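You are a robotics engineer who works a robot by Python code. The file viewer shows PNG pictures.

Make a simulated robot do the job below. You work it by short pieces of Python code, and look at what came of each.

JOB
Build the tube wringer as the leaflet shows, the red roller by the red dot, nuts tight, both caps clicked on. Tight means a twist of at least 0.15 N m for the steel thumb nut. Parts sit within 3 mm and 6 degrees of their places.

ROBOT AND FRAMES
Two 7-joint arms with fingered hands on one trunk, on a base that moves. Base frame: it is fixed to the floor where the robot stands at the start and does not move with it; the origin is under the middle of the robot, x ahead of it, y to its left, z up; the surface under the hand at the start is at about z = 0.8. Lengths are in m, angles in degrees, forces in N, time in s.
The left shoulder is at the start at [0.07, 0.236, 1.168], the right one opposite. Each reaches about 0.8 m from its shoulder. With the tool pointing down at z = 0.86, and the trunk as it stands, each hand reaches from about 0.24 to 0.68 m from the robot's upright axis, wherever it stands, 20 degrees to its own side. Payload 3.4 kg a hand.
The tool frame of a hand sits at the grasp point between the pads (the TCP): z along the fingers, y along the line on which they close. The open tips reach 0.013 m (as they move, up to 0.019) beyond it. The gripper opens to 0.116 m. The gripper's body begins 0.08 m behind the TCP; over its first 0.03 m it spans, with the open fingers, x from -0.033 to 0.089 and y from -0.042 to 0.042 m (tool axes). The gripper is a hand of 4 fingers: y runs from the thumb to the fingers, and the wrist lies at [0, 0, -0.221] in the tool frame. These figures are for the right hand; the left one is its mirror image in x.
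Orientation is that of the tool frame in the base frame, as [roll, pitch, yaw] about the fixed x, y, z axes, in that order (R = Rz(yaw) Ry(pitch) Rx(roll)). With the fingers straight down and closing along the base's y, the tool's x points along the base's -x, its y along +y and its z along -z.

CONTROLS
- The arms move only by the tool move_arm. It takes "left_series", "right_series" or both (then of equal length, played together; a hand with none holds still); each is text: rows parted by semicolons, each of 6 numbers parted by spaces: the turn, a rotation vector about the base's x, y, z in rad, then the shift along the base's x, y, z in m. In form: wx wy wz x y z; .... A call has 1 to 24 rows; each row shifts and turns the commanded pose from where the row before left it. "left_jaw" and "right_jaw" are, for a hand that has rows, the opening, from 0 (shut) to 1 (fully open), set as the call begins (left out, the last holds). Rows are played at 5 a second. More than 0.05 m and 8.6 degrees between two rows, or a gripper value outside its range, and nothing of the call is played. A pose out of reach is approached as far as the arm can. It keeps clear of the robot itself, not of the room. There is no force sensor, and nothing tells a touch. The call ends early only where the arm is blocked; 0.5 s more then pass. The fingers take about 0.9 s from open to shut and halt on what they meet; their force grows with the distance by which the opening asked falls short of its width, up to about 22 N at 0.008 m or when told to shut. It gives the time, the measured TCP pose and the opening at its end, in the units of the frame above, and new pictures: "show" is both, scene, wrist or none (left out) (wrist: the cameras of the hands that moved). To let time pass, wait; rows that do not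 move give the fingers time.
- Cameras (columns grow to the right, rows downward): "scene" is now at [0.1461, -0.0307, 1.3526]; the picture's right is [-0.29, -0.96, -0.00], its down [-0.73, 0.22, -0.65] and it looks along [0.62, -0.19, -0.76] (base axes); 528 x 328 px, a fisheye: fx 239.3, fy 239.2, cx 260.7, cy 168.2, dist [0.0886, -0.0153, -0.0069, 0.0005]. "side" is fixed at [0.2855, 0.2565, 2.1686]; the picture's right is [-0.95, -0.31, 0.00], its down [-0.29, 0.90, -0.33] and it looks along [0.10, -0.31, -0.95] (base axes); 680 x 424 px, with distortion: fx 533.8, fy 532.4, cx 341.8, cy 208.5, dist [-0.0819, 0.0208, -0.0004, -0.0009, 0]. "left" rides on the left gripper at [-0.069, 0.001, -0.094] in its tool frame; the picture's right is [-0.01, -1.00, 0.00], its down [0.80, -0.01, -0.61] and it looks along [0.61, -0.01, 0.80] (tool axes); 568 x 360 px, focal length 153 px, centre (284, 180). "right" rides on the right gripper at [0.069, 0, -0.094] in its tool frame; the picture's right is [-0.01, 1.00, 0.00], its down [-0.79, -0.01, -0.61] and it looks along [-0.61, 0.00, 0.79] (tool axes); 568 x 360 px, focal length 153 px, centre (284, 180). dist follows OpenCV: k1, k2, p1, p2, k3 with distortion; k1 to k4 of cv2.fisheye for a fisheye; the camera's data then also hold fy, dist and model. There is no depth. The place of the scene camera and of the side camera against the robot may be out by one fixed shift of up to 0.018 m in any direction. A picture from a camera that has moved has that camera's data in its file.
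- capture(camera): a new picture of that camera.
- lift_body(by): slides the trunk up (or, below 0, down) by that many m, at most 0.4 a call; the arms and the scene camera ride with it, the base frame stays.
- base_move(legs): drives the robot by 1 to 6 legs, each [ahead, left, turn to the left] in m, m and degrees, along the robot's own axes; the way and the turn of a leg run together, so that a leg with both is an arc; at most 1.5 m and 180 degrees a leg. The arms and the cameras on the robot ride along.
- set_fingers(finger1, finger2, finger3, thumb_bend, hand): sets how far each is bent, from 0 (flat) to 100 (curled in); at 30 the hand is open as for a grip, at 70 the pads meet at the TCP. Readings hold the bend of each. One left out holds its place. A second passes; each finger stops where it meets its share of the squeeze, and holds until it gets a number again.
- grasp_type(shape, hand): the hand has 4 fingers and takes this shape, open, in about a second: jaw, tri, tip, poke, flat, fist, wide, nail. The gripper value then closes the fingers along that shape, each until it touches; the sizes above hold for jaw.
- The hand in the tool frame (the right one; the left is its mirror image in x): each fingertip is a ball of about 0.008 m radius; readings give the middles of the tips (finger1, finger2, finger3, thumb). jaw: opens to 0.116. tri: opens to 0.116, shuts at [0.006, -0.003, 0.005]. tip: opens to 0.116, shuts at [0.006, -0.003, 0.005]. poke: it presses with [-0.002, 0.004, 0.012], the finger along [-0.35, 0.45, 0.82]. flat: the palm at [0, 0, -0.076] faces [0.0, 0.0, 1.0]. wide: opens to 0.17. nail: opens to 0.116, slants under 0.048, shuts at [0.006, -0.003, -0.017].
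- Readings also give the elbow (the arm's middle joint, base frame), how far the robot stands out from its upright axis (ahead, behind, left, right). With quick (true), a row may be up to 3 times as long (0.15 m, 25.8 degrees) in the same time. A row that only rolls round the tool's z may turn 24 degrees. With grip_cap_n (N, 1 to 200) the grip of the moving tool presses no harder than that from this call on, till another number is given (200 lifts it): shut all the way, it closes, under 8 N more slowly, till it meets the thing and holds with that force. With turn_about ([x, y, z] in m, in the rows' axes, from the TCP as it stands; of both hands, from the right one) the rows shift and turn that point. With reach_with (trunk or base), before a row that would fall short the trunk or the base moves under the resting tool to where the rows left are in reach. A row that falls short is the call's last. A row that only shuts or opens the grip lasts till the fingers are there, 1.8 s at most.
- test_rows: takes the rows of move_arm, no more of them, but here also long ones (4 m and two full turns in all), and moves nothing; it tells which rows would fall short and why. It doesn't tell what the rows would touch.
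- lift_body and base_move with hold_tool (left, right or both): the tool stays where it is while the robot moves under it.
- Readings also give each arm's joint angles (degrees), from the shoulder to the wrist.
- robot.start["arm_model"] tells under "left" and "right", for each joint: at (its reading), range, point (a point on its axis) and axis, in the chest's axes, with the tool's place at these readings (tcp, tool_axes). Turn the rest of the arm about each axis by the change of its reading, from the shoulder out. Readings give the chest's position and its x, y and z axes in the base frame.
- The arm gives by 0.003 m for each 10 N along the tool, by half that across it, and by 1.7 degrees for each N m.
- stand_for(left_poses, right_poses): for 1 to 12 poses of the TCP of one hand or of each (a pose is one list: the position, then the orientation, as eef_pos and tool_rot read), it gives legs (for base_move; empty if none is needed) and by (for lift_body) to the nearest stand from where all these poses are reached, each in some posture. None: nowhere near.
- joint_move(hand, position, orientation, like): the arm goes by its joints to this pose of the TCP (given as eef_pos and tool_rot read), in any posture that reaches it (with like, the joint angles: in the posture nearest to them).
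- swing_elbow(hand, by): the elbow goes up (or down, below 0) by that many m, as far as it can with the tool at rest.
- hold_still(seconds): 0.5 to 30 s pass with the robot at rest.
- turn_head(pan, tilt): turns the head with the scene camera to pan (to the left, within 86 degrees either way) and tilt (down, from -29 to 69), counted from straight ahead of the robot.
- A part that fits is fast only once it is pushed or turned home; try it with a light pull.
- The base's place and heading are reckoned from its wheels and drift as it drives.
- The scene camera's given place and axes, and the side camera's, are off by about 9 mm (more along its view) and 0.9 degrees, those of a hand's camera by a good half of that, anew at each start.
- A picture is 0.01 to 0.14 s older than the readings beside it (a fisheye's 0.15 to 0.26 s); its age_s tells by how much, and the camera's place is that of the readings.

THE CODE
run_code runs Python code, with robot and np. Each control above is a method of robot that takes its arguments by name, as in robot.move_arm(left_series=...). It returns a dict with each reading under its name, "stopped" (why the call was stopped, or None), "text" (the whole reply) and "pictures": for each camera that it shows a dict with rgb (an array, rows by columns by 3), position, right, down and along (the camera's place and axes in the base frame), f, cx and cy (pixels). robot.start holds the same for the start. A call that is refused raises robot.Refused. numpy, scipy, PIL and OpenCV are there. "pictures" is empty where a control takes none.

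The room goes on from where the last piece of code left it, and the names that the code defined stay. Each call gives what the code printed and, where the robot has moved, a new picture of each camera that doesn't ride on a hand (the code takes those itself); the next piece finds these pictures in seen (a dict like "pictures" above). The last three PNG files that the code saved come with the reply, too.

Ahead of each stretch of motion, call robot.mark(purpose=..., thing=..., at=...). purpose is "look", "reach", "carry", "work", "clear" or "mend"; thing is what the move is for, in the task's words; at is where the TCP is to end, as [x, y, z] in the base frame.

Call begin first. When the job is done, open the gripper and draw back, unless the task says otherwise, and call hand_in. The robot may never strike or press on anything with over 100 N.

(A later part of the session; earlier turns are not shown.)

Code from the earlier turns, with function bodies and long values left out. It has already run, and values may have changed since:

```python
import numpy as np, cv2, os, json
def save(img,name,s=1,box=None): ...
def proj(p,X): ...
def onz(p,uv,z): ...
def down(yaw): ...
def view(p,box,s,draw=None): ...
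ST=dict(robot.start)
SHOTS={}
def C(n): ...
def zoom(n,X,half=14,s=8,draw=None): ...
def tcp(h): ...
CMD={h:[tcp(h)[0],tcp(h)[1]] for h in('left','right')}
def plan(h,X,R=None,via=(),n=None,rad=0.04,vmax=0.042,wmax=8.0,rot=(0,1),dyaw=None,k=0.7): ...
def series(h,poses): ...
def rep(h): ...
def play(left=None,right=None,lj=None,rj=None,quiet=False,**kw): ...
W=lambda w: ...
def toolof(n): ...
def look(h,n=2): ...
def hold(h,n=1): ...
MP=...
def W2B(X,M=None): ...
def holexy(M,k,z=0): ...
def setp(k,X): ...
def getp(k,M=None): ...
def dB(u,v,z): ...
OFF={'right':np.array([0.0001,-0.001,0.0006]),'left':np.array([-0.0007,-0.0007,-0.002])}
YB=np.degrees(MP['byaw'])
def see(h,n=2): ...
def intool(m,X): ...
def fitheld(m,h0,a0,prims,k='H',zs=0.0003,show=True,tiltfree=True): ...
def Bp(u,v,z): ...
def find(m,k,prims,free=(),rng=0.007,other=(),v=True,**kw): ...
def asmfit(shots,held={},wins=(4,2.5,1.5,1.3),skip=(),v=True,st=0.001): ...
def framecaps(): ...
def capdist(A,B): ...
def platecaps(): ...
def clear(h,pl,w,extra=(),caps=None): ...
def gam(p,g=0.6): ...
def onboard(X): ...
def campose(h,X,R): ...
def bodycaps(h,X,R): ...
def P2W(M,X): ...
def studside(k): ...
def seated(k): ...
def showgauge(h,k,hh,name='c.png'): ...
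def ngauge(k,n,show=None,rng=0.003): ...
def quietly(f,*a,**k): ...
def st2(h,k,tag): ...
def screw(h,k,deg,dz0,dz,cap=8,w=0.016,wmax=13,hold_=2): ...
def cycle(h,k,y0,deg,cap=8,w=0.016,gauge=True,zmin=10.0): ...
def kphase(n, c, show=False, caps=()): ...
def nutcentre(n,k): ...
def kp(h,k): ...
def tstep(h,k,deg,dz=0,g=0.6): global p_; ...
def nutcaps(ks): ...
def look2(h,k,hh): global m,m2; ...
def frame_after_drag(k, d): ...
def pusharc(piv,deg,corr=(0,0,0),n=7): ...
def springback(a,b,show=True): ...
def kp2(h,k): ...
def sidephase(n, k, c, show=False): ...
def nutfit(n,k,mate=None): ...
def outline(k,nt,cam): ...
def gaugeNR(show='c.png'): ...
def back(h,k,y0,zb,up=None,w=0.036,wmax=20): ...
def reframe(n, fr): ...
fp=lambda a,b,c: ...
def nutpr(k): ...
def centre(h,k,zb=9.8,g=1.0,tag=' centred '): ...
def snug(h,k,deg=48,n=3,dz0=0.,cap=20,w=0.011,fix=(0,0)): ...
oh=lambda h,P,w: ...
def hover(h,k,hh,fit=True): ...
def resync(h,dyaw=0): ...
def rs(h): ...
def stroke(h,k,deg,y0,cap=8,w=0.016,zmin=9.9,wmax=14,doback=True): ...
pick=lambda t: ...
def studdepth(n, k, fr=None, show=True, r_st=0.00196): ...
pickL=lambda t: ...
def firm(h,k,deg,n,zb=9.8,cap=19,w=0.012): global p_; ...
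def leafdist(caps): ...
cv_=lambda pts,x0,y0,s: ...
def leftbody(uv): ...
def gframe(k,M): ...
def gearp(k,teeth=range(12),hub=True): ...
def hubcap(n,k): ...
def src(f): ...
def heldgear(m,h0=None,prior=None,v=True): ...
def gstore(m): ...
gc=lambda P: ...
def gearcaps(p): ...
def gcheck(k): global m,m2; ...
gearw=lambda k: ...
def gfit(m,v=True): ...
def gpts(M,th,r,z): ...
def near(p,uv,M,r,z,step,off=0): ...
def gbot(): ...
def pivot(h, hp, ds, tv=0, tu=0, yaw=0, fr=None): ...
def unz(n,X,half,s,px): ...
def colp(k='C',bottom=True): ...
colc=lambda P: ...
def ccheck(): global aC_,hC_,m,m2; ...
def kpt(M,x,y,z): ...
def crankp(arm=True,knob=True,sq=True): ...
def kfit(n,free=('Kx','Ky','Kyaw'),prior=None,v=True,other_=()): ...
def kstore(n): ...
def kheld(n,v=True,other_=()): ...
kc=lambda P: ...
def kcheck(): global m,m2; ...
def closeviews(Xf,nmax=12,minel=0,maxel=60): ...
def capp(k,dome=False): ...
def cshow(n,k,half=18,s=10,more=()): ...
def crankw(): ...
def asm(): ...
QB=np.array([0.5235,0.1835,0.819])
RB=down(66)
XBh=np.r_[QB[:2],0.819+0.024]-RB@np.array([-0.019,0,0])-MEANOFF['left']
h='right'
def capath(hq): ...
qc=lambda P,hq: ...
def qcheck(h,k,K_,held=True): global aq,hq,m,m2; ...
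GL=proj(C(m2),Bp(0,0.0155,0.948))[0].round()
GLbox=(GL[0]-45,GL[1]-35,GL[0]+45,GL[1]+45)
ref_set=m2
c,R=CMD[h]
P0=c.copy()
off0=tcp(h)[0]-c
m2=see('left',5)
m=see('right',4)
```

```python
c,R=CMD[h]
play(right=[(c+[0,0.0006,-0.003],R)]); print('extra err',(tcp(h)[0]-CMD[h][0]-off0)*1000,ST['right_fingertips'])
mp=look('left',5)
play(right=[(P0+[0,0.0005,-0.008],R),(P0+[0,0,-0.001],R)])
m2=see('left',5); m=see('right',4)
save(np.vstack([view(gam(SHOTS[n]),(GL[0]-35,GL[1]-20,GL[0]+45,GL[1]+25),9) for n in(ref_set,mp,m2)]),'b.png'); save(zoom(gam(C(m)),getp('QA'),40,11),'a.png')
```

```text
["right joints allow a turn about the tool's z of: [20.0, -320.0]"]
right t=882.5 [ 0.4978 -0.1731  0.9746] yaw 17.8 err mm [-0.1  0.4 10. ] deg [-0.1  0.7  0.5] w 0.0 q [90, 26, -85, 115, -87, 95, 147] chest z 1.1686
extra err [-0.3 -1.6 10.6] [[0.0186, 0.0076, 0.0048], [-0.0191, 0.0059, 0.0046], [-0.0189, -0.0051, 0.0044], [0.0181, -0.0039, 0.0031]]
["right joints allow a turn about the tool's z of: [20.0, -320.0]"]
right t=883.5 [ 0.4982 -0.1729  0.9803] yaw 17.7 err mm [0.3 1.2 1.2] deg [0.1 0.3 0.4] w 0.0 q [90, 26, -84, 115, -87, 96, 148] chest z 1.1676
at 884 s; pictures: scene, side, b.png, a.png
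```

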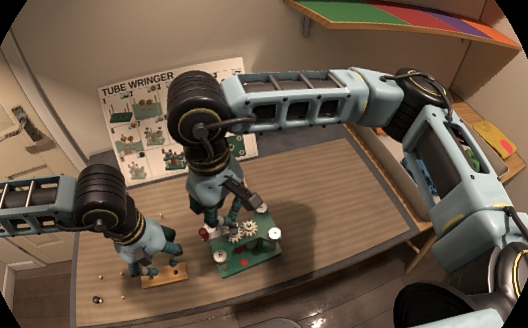

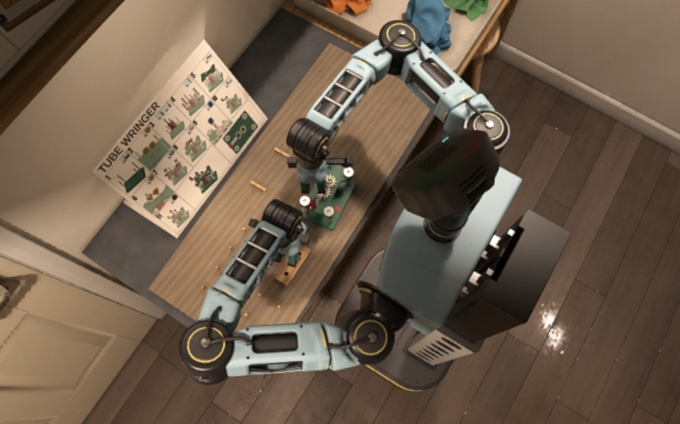

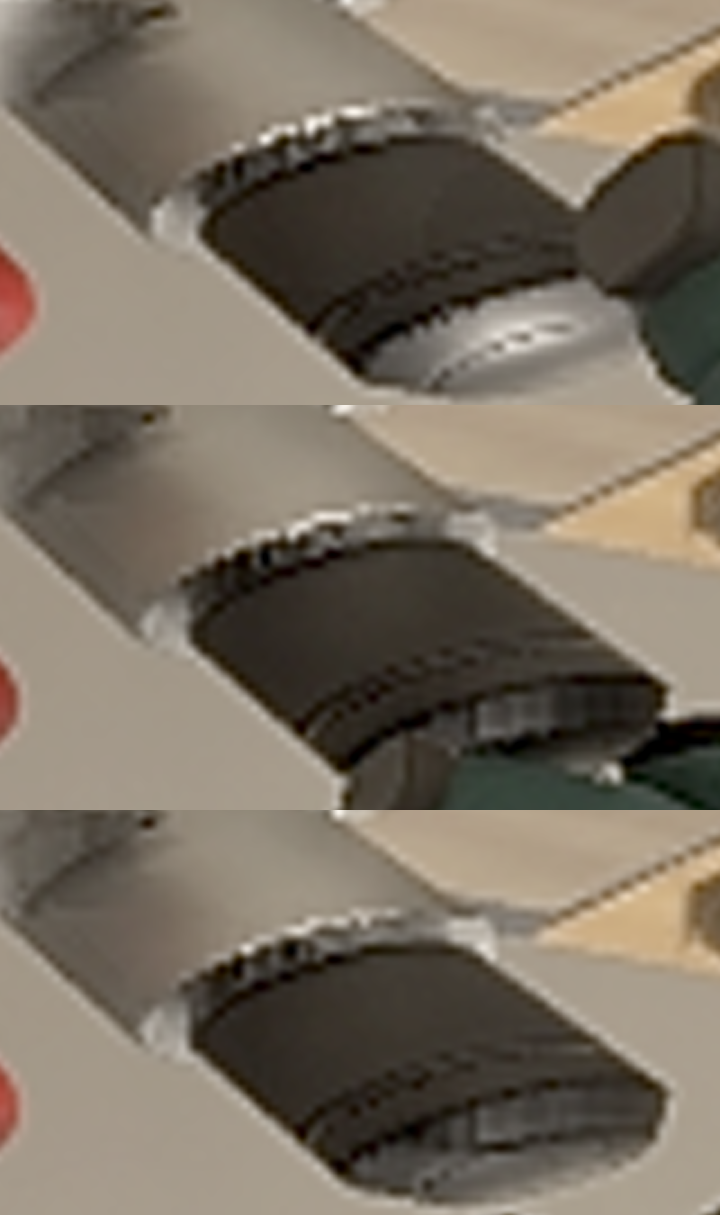

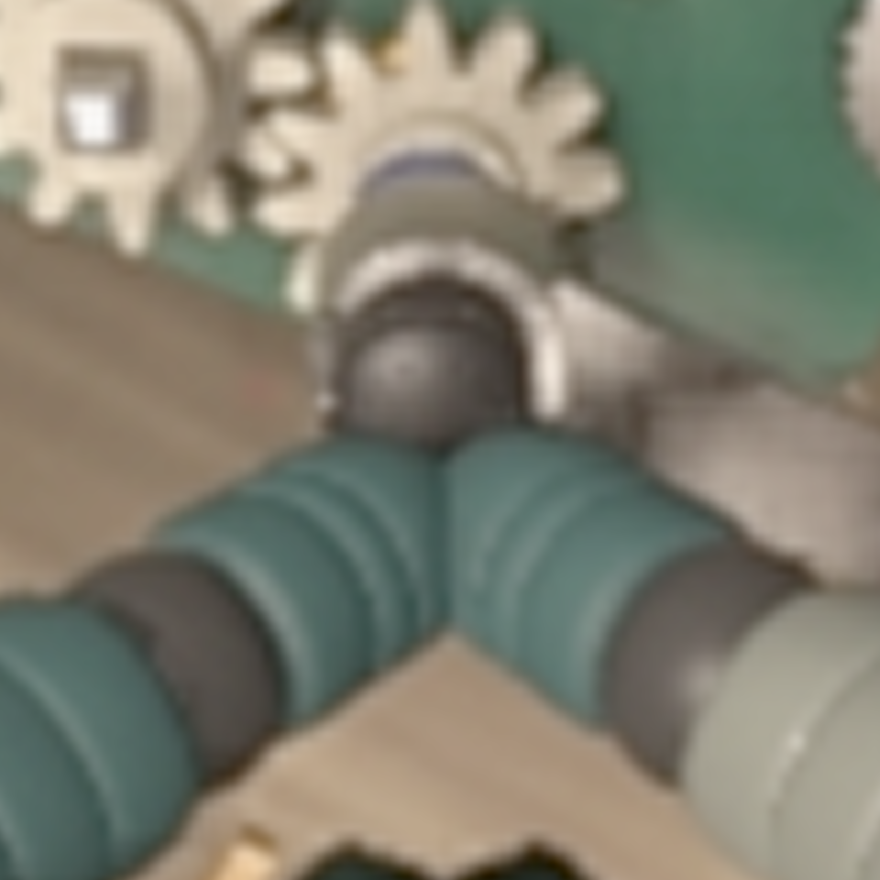

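```python
asmfit([m,m2],wins=(4,3,2,1.3),v=False)
p=C(m); x=intool(m,getp('QA')); print(x*1000)
rs(h); c,R=CMD[h]; X=c+R@np.array([0,-0.0003,x[2]-0.0026])
robot.mark(purpose='work',thing='cap',at=X.tolist())
play(right=[(c,R),(c,R)]+plan(h,X,n=3,k=0.4),rj=W(0.0215),grip_cap_n=3.5)
m=see('right',4); m2=see('left',4); asmfit([m,m2],wins=(4,3,2,1.3),v=False); x=find(m,'QA',capp('QA'),rng=0.003)
save(zoom(gam(C(m)),getp('QA'),40,11,draw=[(pr.fn(MP,C(m)['position']),(0,255,255)) for pr in capp('QA')]),'a.png')
save(gam(C(m2))['rgb'],'b.png',4,box=(300,60,568,320))
```

```text
frame: shift [ 1.1 -4.2] turn 7.6
[18.7226 -0.4196 20.8467]
["right joints allow a turn about the tool's z of: [20.0, -320.0]"]
right t=885.6 [ 0.4986 -0.1734  0.961 ] yaw 17.7 err mm [0.6 1.  0.1] deg [0.2 0.4 0.4] w 0.0215 q [89, 27, -86, 116, -89, 94, 148] chest z 1.1677
frame: shift [ 0.6 -3.7] turn 7.6
QAx=479.29(0.12) QAy=-178.06(0.10)
ri617_  QA_oqr:39/0.08 QAs:16/0.10
QA coarse [-1.2  0.6] in tool [18.94  0.5   2.04]
at 886 s; pictures: scene, side, a.png, b.png
```

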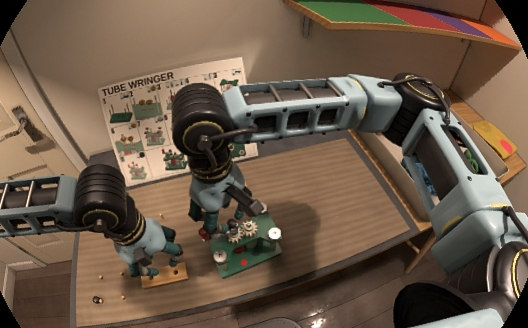

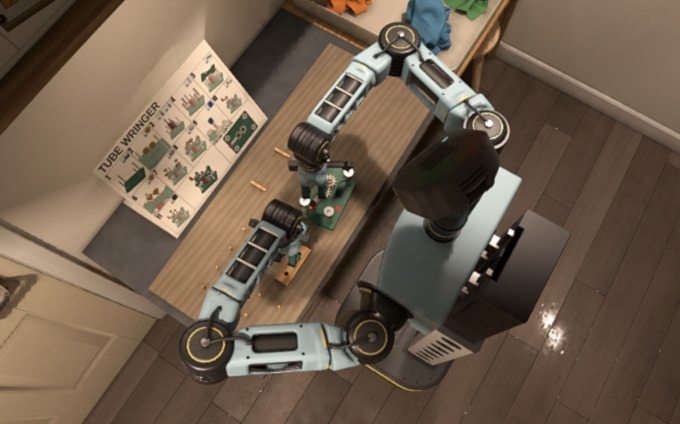

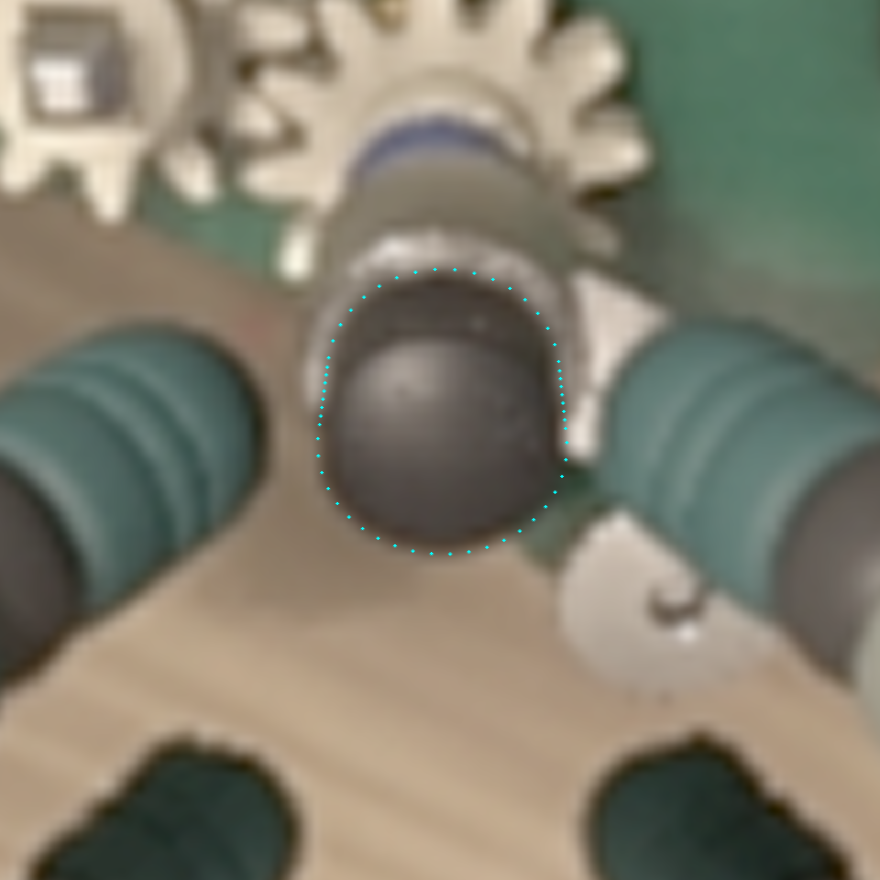

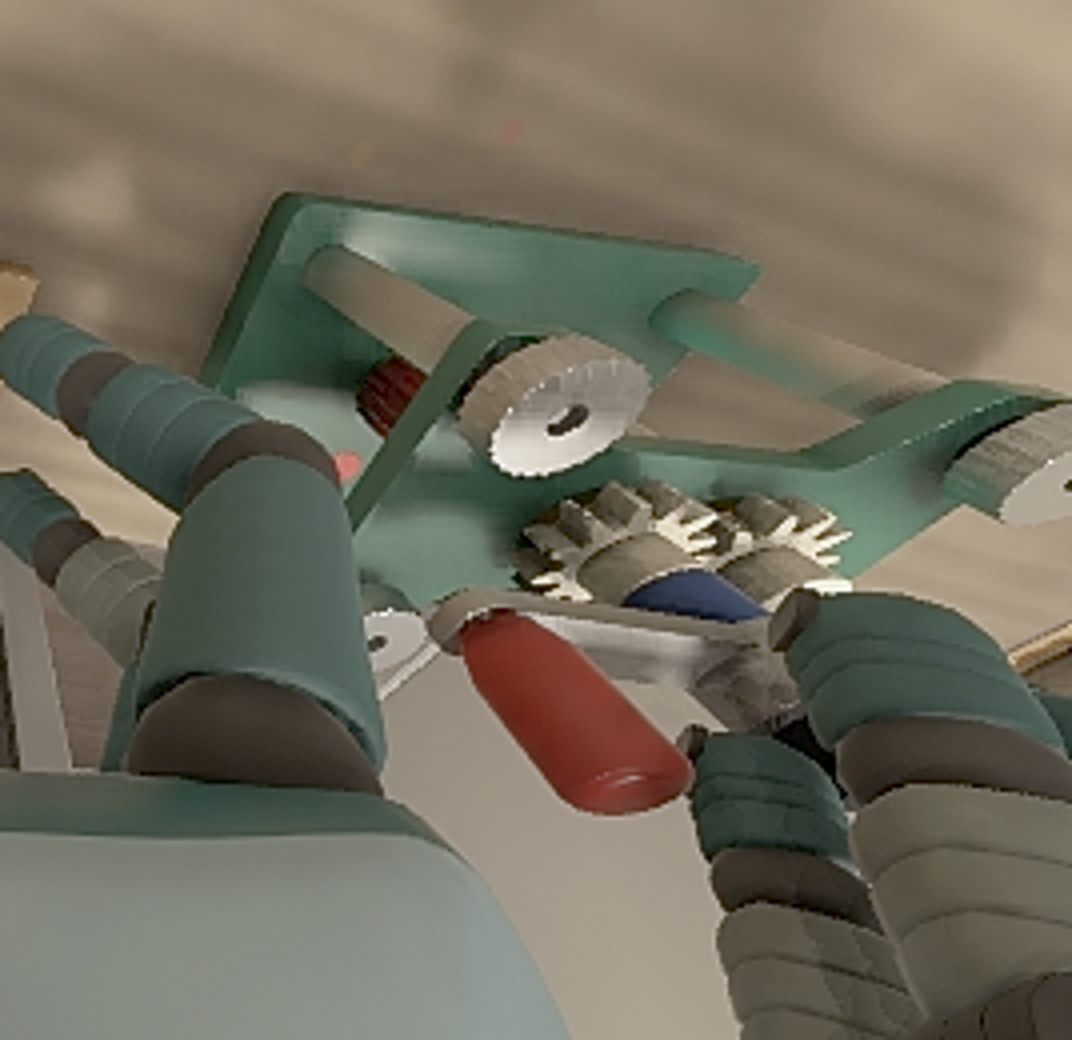

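```python
rs(h); c,R=CMD[h]; c1=c+[0,0,0.0013]
play(right=[(c1,R),(c1,R)],rj=W(0.011),quiet=True); print(ST['right_fingertips']); rep(h)
a0=look('left',5); b0=look('right',4)
play(right=[(c1+[0,0,0.0025],R),(c1+[0,0,0.005],R)]); print(ST['right_fingertips'])
a1=look('left',5); b1=look('right',4)
bx=(375,135,545,275)
save(np.vstack([view(gam(SHOTS[n]),bx,5) for n in(a0,a1)]),'b.png')
save(np.hstack([view(gam(SHOTS[n]),(250,115,320,185),9) for n in(b0,b1)]),'a.png')
```

```text
["right joints allow a turn about the tool's z of: [20.0, -320.0]"]
[[0.0193, 0.0158, 0.0039], [-0.0189, 0.0113, 0.0035], [-0.0193, -0.0108, 0.0029], [0.0186, -0.0141, 0.0037]]
right t=886.6 [ 0.4983 -0.1744  0.9616] yaw 17.6 err mm [ 0.3 -0.  -0.6] deg [0.1 0.3 0.3] w 0.0146 q [89, 27, -86, 116, -89, 94, 147] chest z 1.1677
["right joints allow a turn about the tool's z of: [20.0, -320.0]"]
right t=887.5 [ 0.4981 -0.1749  0.9665] yaw 17.6 err mm [ 0.1 -0.5 -0.7] deg [0.1 0.3 0.3] w 0.0132 q [89, 27, -85, 116, -89, 94, 148] chest z 1.1677
[[0.0193, 0.0153, 0.0046], [-0.0195, 0.0102, 0.0025], [-0.0191, -0.0098, 0.0024], [0.0176, -0.0147, 0.0049]]
at 887 s; pictures: scene, side, b.png, a.png
```

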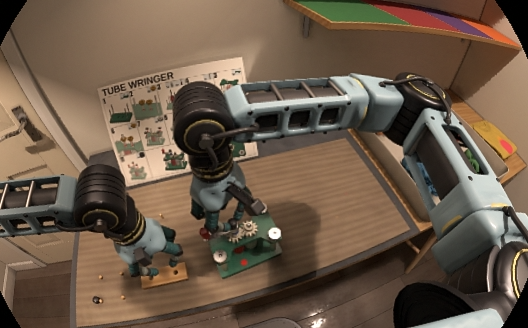

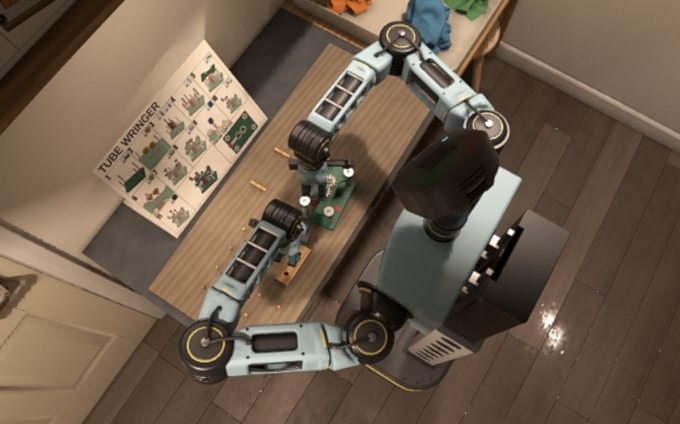

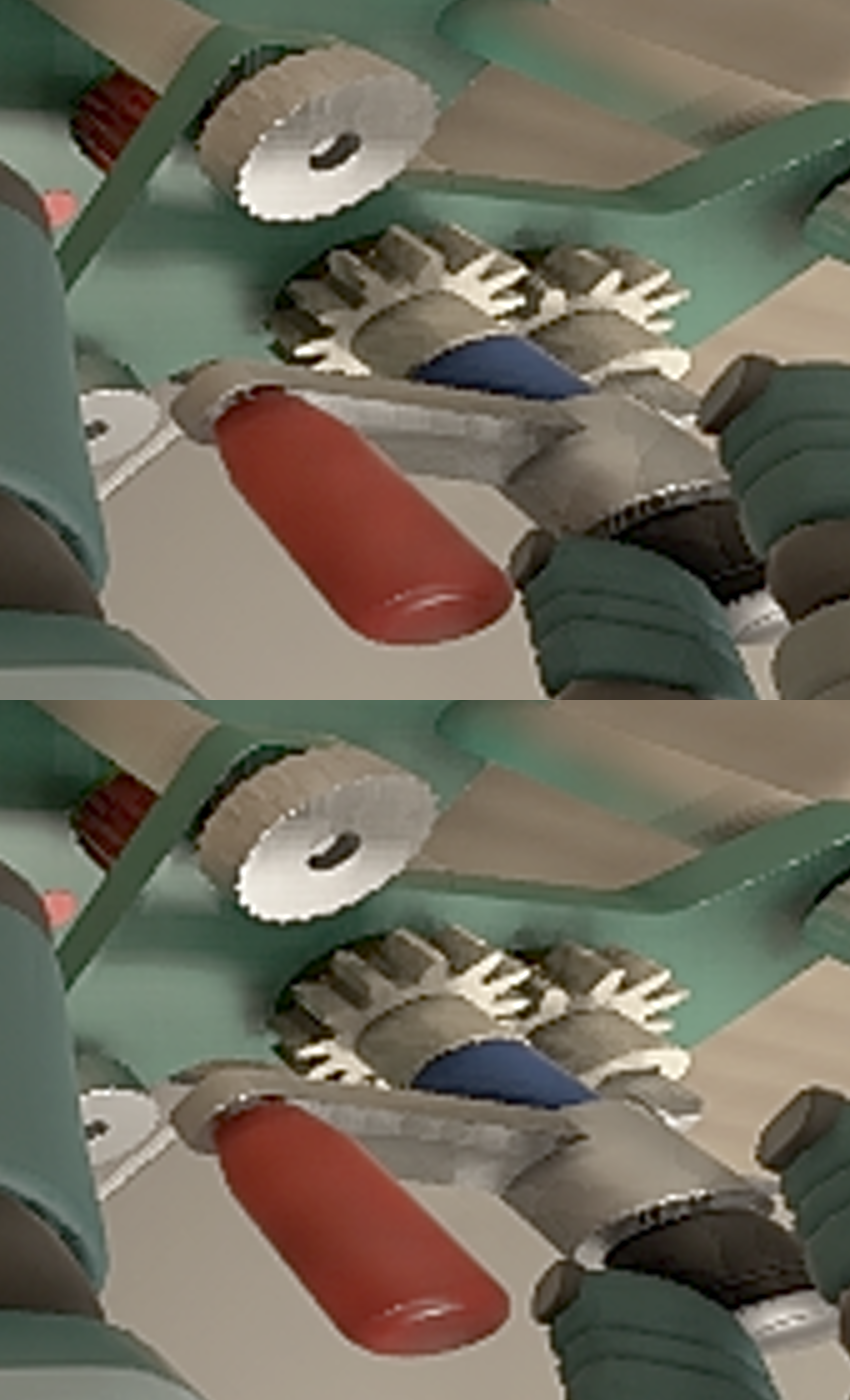

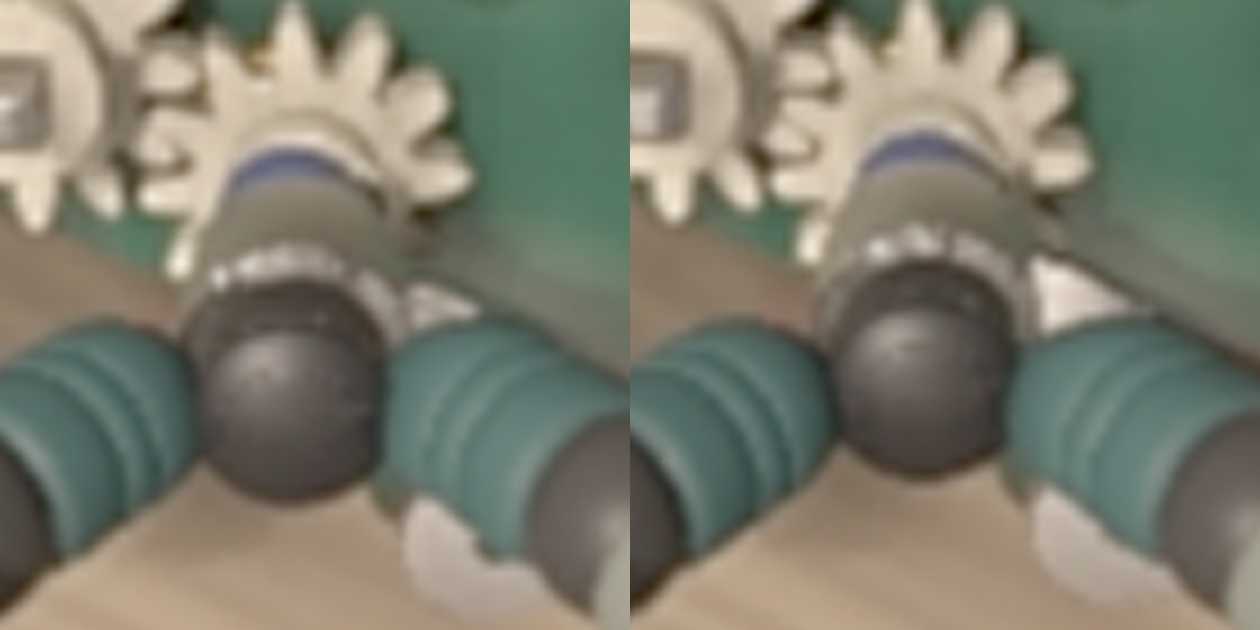

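```python
rs('right'); rs('left'); c,R=CMD['right']
RP=down(62); XP_=np.array([0.635,-0.318,0.902])
q=campose('right',XP_,RP); print(proj(q,np.r_[holexy(MP,'R')[:2],0.925]),proj(q,np.r_[holexy(MP,'R')[:2],0.95]),proj(q,np.r_[holexy(MP,'R')[:2],0.83]))
sv_=CMD['right']; CMD['right']=[c+[0,0,0.016],R]
plr=[(c,R),(c+[0,0,0.005],R),(c+[0,0,0.016],R)]+plan('right',XP_,RP,via=[c+dB(75,-50,22)],rad=0.05,rot=(0.25,1),n=9)
CMD['right']=sv_
cl_=CMD['left'][0]
pll=plan('left',XBh,RB,via=[np.r_[XBh[:2]-[0.003,0.025],0.90]],rad=0.04,n=len(plr),rot=(0,0.9))
print(clear('right',plr,0.022),[leafdist(oh('right',P,0.022)) for P in plr[-3:]])
Lp=(np.r_[holexy(MP,'R')[:2],0.934]-down(YB+90)@np.array([-0.019,0,0]),down(YB+90)); print(round(capdist(oh('right',plr[-1],0.022),oh('left',Lp,0.022))*1000))
tx=robot.test_rows(left_series=series('left',pll),right_series=series('right',plr))['text']; print(tx[:30])
if tx.startswith('every'):
    robot.mark(purpose='clear',thing='cap',at=XP_.tolist())
    play(right=plr[:3],rj=W(0.022),quiet=True)
    robot.mark(purpose='reach',thing='cap',at=(XBh-[0,0,0.02]).tolist())
    pll=plan('left',XBh,RB,via=[np.r_[XBh[:2]-[0.003,0.025],0.90]],rad=0.04,n=11,rot=(0,1.0),k=0.6)
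    play(left=pll,right=plr[3:],lj=W(0.025))
    m2=see('left',5); m=see('right',4); asmfit([m],wins=(5,3,2,1.3),v=False,st=0.0005)
    for a_,b_ in(('left',m2),('right',m)): OFF[a_]=toolof(b_)[0]-CMD[a_][0]
    setp('QB',QB); x=find(m2,'QB',capp('QB'),rng=0.008)
    save(zoom(gam(C(m2)),getp('QB'),55,9,draw=[(pr.fn(MP,C(m2)['position']),(0,255,255)) for pr in capp('QB')]),'a.png'); save(gam(C(m))['rgb'],'b.png',2)
```

```text
resync [-0.  -1.1 -0.5]
[[542.38   222.1699]] [[597.6351 256.1054]] [[438.8844 158.6071]]
[2, 4, 11, 8, 16, 38, 63, 59, 63, 73, 80, 87] [137, 119, 108]
78
every row is in reach
left fin
["right joints allow a turn about the tool's z of: [20.0, -320.0]"]
Traceback (most recent call last):
  File "code383", line 17, in <module>
    play(left=pll,right=plr[3:],lj=W(0.025))
    ~~~~^^^^^^^^^^^^^^^^^^^^^^^^^^^^^^^^^^^^
  File "code9", line 52, in play
    r=upd(robot.move_arm(**a)); LOG.append((a,r['text']))
          ~~~~~~~~~~~~~~^^^^^
Refused: row 6 steps farther than a row can; nothing moved
at 889 s; pictures: scene, side
```

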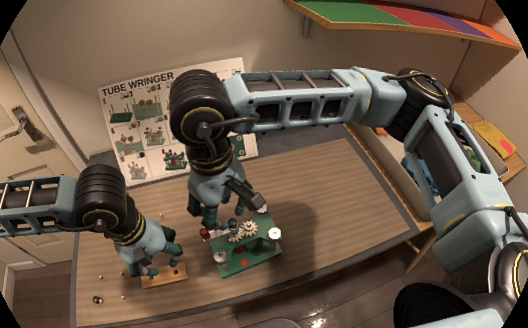

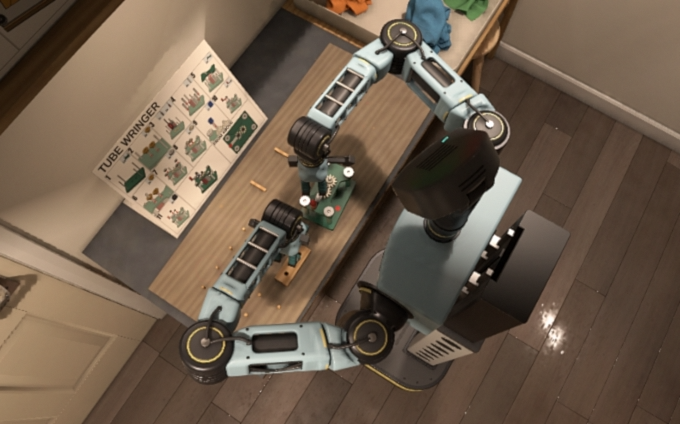

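```python
rs('right'); c,R=CMD['right']
RP=down(76); XP_=np.array([0.618,-0.305,0.905])
q=campose('right',XP_,RP); print(proj(q,np.r_[holexy(MP,'R')[:2],0.925]),proj(q,np.r_[holexy(MP,'R')[:2],0.95]),proj(q,np.r_[holexy(MP,'R')[:2],0.83]))
plr=plan('right',XP_,RP,via=[c+dB(75,-50,8)],rad=0.05,rot=(0.12,1))
pll=plan('left',XBh,RB,via=[np.r_[XBh[:2]-[0.003,0.025],0.90]],rad=0.04,n=max(12,len(plr)))
print(len(plr),clear('right',plr,0.022),round(capdist(oh('right',plr[-1],0.022),oh('left',Lp,0.022))*1000))
tx=robot.test_rows(left_series=series('left',pll),right_series=series('right',plr+[plr[-1]]*(len(pll)-len(plr))))['text']; print(tx[:30])
if tx.startswith('every'):
    play(left=pll,right=plr,lj=W(0.025))
    m2=see('left',5); m=see('right',4); asmfit([m],wins=(5,3,2,1.3),v=False,st=0.0005)
    for a_,b_ in(('left',m2),('right',m)): OFF[a_]=toolof(b_)[0]-CMD[a_][0]
    setp('QB',QB); x=find(m2,'QB',capp('QB'),rng=0.008)
    save(zoom(gam(C(m2)),getp('QB'),55,9,draw=[(pr.fn(MP,C(m2)['position']),(0,255,255)) for pr in capp('QB')]),'a.png'); save(gam(C(m))['rgb'],'b.png',2)
```

```text
[[462.2184 245.5869]] [[492.1534 276.2139]] [[399.3315 181.2463]]
12 [9, 9, 19, 35, 53, 62, 56, 56, 62, 67, 67, 67] 54
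every row is in reach
left fin
["left joints allow a turn about the tool's z of: [210.0, -130.0]", "right joints allow a turn about the tool's z of: [120.0, -220.0]"]
left t=892.9 [0.5179 0.1657 0.8435] yaw 66.1 err mm [ 0.9 -0.8  2. ] deg [-0.2 -0.2  0.1] w 0.027 q [100, 90, -125, 138, -110, 73, 40] chest z 1.1724
right t=892.9 [ 0.619  -0.3048  0.9058] yaw 76.2 err mm [1.  0.2 0.8] deg [ 0.1 -0.1  0.2] w 0.0208 q [83, 34, -88, 89, -96, 87, 55] chest z 1.1724
frame: shift [ 2.  -4.2] turn 7.2
QBx=523.14(0.13) QBy=186.05(0.12)
le623_  QB_oqr:40/0.08 QBs:16/0.17
QB coarse [-0.2  2.2] in tool [-20.22   3.3   22.97]
at 893 s; pictures: scene, side, a.png, b.png
```

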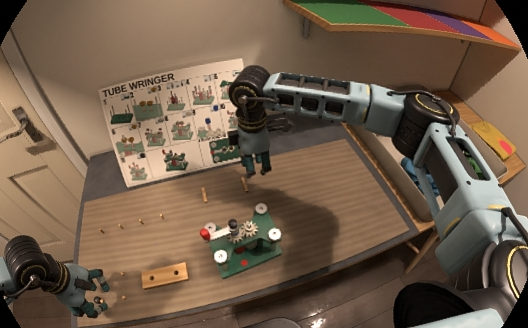

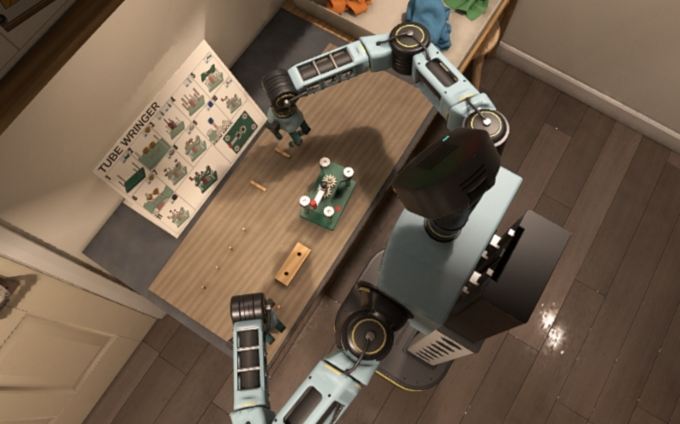

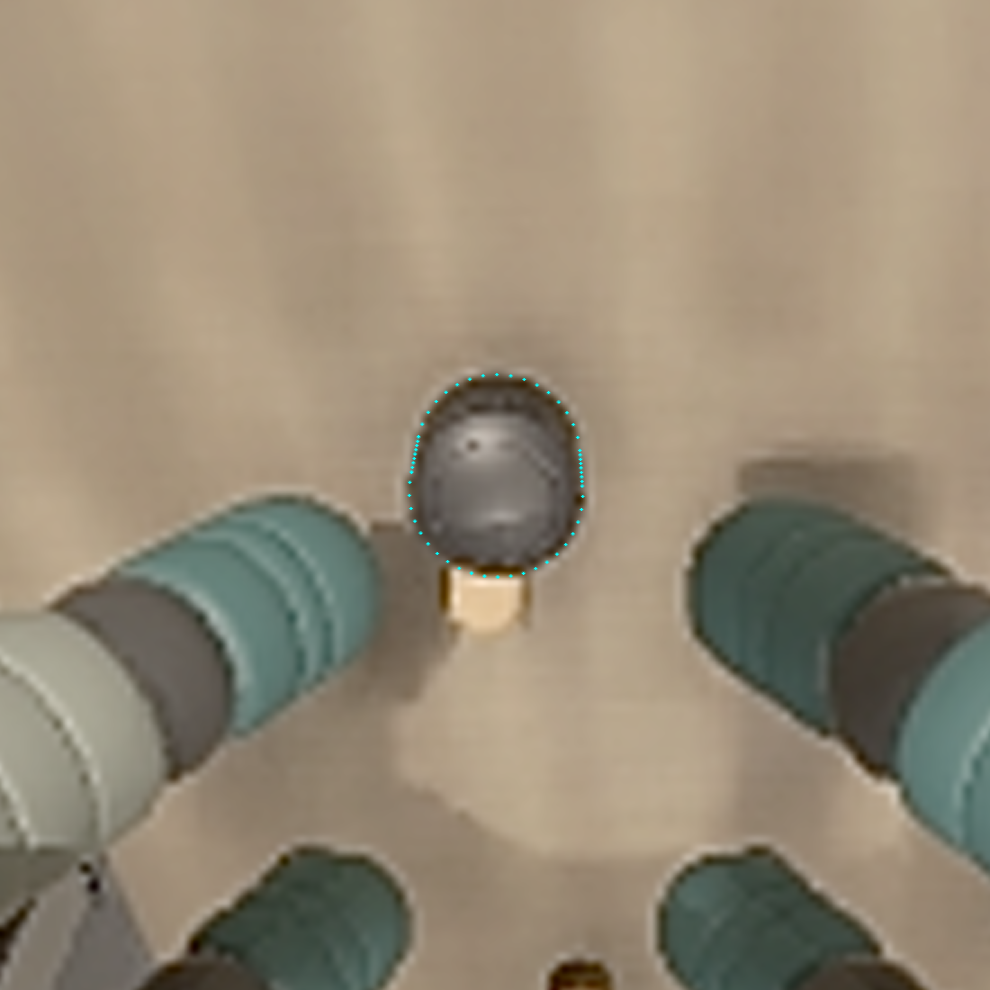

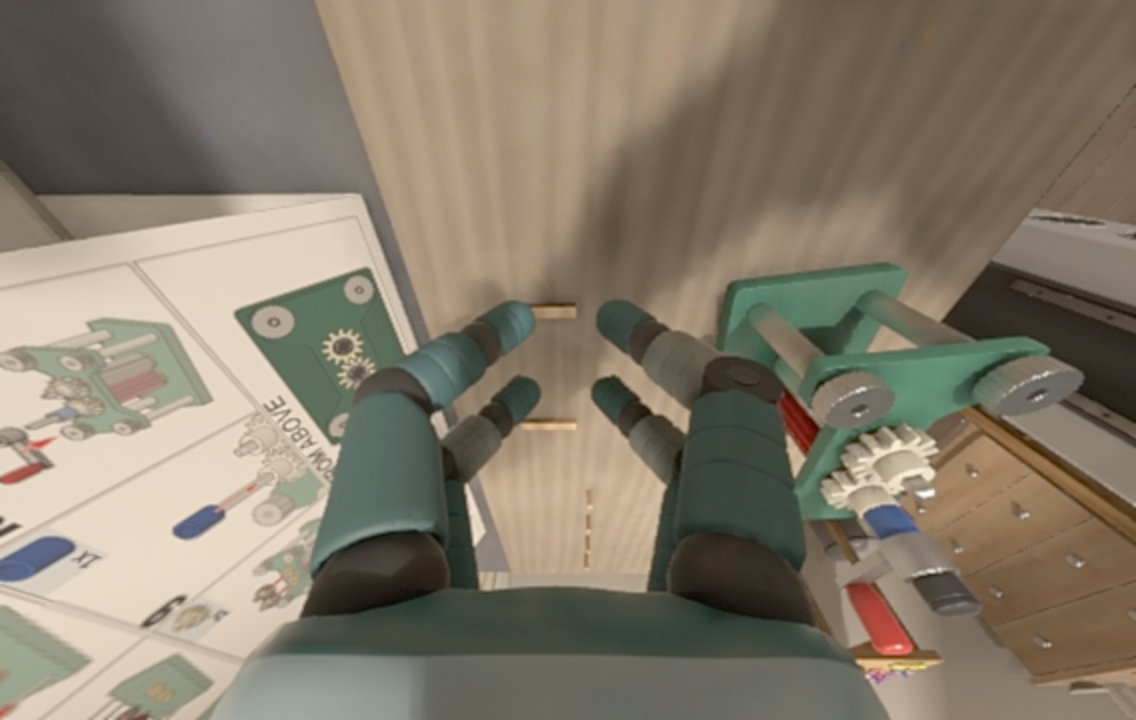

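```python
h='left'
pg=onz(C(m2),unz(m2,getp('QB'),55,9,(580,985)),0.8088); print('next peg in tool',intool(m2,pg)*1000)
HQ=np.array([-0.019,0.0002,0.0038])
rs(h); c,R=CMD[h]; X=c+R@(x-HQ)
play(left=plan(h,X,via=[np.r_[X[:2],X[2]+0.012]],rad=0.008,n=4,k=0.5),lj=W(0.0215),grip_cap_n=3.5)
m2=see('left',5); OFF[h]=toolof(m2)[0]-CMD[h][0]
x=find(m2,'QB',capp('QB'),rng=0.004); print(ST['left_fingertips'])
save(zoom(gam(C(m2)),getp('QB'),40,11,draw=[(pr.fn(MP,C(m2)['position']),(0,255,255)) for pr in capp('QB')]),'a.png')
```

```text
next peg in tool [51.0566 -5.6597 33.2735]
["left joints allow a turn about the tool's z of: [210.0, -130.0]"]
left t=894.0 [0.5154 0.169  0.8234] yaw 66.0 err mm [0.8 0.1 1.1] deg [-0.2 -0.2  0. ] w 0.0212 q [98, 90, -127, 137, -113, 70, 41] chest z 1.1724
QBx=523.50(0.10) QBy=185.53(0.12)
le625_  QB_oqr:40/0.08 QBs:16/0.20
QB coarse [ 0.2 -0.4] in tool [-18.69  -0.84   3.29]
[[-0.0188, 0.0177, 0.0048], [0.0194, 0.0176, 0.0039], [0.0191, -0.0182, 0.0043], [-0.0187, -0.018, 0.0051]]
at 894 s; pictures: scene, side, a.png
```

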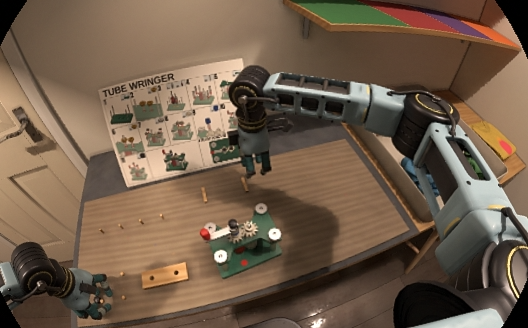

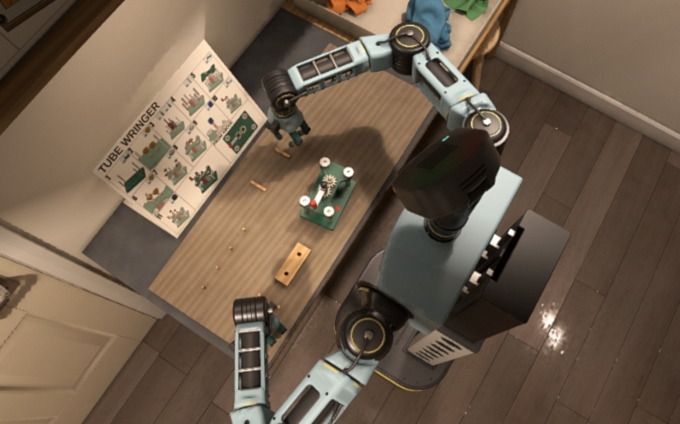

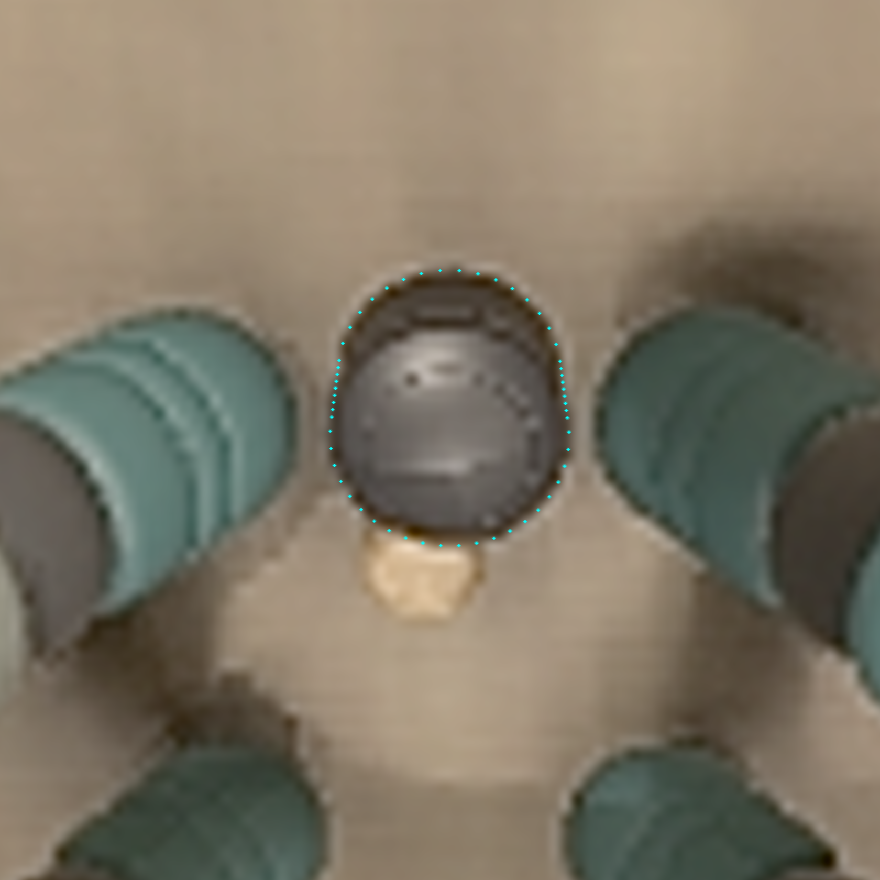

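```python
rs(h)
RQ=down(YB+90); SH=np.r_[holexy(MP,'R')[:2],0.928]+dB(-0.4,0,0)
def capath(hq):
    XQ_=SH+[0,0,0.0102+0.0075]-RQ@hq-np.array([0.0,-0.0003,0.0]); c=CMD[h][0]
    return plan(h,XQ_,RQ,via=[c+[0.012,-0.01,0.06],np.array([0.535,0.0,0.995]),np.r_[XQ_[:2],1.0]],rad=0.035,rot=(0.1,0.7),vmax=0.048)
pl=capath(HQ)
print(len(pl),[round(capdist(oh(h,P,0.014),framecaps()+platecaps())*1000) for P in pl],[round(capdist(qc(P,HQ),framecaps()+platecaps())*1000) for P in pl],min([round(capdist(oh(h,P,0.014),oh('right',CMD['right'],0.022))*1000) for P in pl]))
tx=robot.test_rows(left_series=series('left',pl))['text']; print(tx[:300])
if tx.startswith('every'):
    play(left=hold(h,2),lj=W(0.011),quiet=True); print(ST['left_fingertips'],ST['left_gripper_width'])
    robot.mark(purpose='carry',thing='cap',at=(pl[-1][0]-[0,0,0.015]).tolist())
    play(left=plan(h,CMD[h][0]+[0.0006,0.001,0.018],n=2,k=0.5))
    m2=see('left',5)
    hq,aq=fitheld(m2,np.array([-0.0187,0,0.0038]),np.array([0,0,-1.0]),capp('QB'),k='QB',zs=0.001,tiltfree=False); print(ST['left_fingertips'])
    save(zoom(gam(C(m2)),getp('QB'),40,11,draw=[(pr.fn(MP,C(m2)['position']),(0,255,255)) for pr in capp('QB')]),'a.png')
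```

```text
resync [0.2 0.8 0.4]
15 [241, 238, 226, 203, 177, 147, 111, 68, 28, 18, 21, 23, 24, 17, 11] [310, 302, 283, 253, 218, 184, 147, 104, 60, 23, 18, 18, 18, 12, 3] 60
every row is in reach
left fingertips at the last pose, as now bent (base frame): [[0.459, -0.208, 0.945], [0.454, -0.246, 0.945], [0.49, -0.251, 0.945], [0.494, -0.213, 0.944]]
["left joints allow a turn about the tool's z of: [210.0, -130.0]"]
[[-0.0192, 0.0151, 0.0042], [0.019, 0.0093, 0.0028], [0.0189, -0.01, 0.0027], [-0.0182, -0.0134, 0.0038]] 0.0134
["left joints allow a turn about the tool's z of: [210.0, -130.0]"]
left t=896.0 [0.5159 0.1704 0.8405] yaw 66.1 err mm [ 0.5 -0.3 -0.2] deg [-0.3 -0.3  0.1] w 0.0133 q [99, 92, -125, 139, -110, 73, 40] chest z 1.1724
QBx=522.75(0.23) QBy=186.70(0.34) QBz=837.67(0.75)
le626_  QB_oqr:30/0.11
in tool [-18.02   0.24   3.18] tilt uv [-0.4  0.2]
[[-0.0192, 0.0151, 0.0042], [0.019, 0.0093, 0.0028], [0.0189, -0.0092, 0.0029], [-0.0182, -0.0134, 0.0038]]
at 896 s; pictures: scene, side, a.png
```

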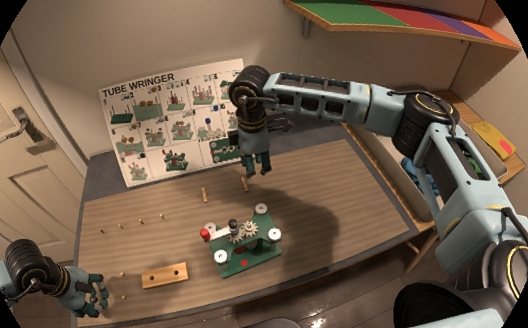

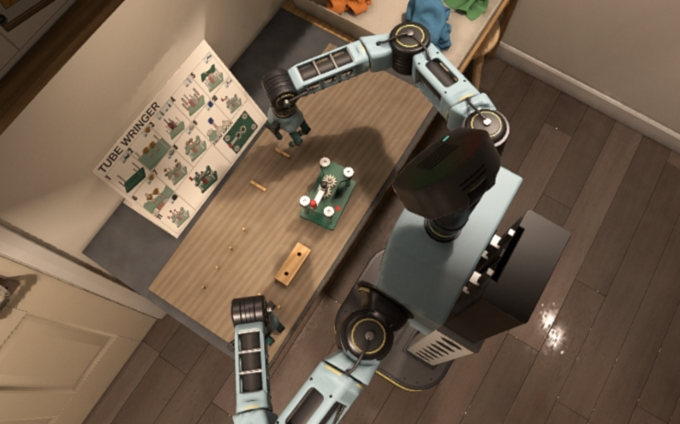

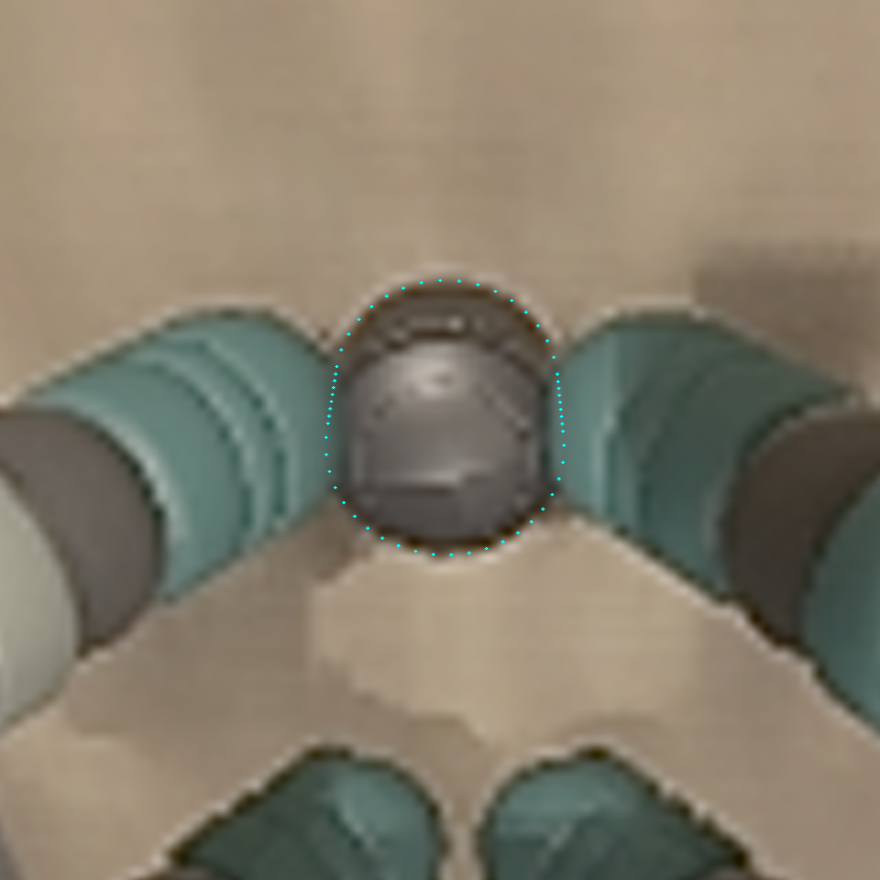

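```python
rs(h); pl=capath(hq)
print([round(capdist(qc(P,hq),framecaps()+platecaps())*1000) for P in pl])
play(left=pl)
qcheck('left','R','QB')
```

```text
[307, 299, 281, 251, 216, 180, 143, 99, 56, 21, 20, 19, 19, 12, 3]
["left joints allow a turn about the tool's z of: [270.0, -90.0]"]
left t=900.2 [ 0.4756 -0.23    0.9454] yaw 83.2 err mm [ 1.5 -1.7 -3.5] deg [-0.1 -0.2  0.4] w 0.0137 q [102, 0, -100, 96, -79, 79, 100] chest z 1.1699
frame: shift [ 2.1 -4.8] turn 7.1
coarse [ 1.  -0.5  0. ]
QBx=478.06(0.19) QBy=-213.64(0.29) QBz=943.32(0.53)
le627_  QB_oqr:28/0.08
in tool [-17.49  -0.49   3.11] tilt uv [-0.  0.]
bottom rel shaft [ 1.7552 -2.0636  5.1223] [[-0.0192, 0.0151, 0.0042], [0.019, 0.0093, 0.0028], [0.0189, -0.0092, 0.0029], [-0.0182, -0.0134, 0.0038]]
at 900 s; pictures: scene, side, a.png, b.png
```

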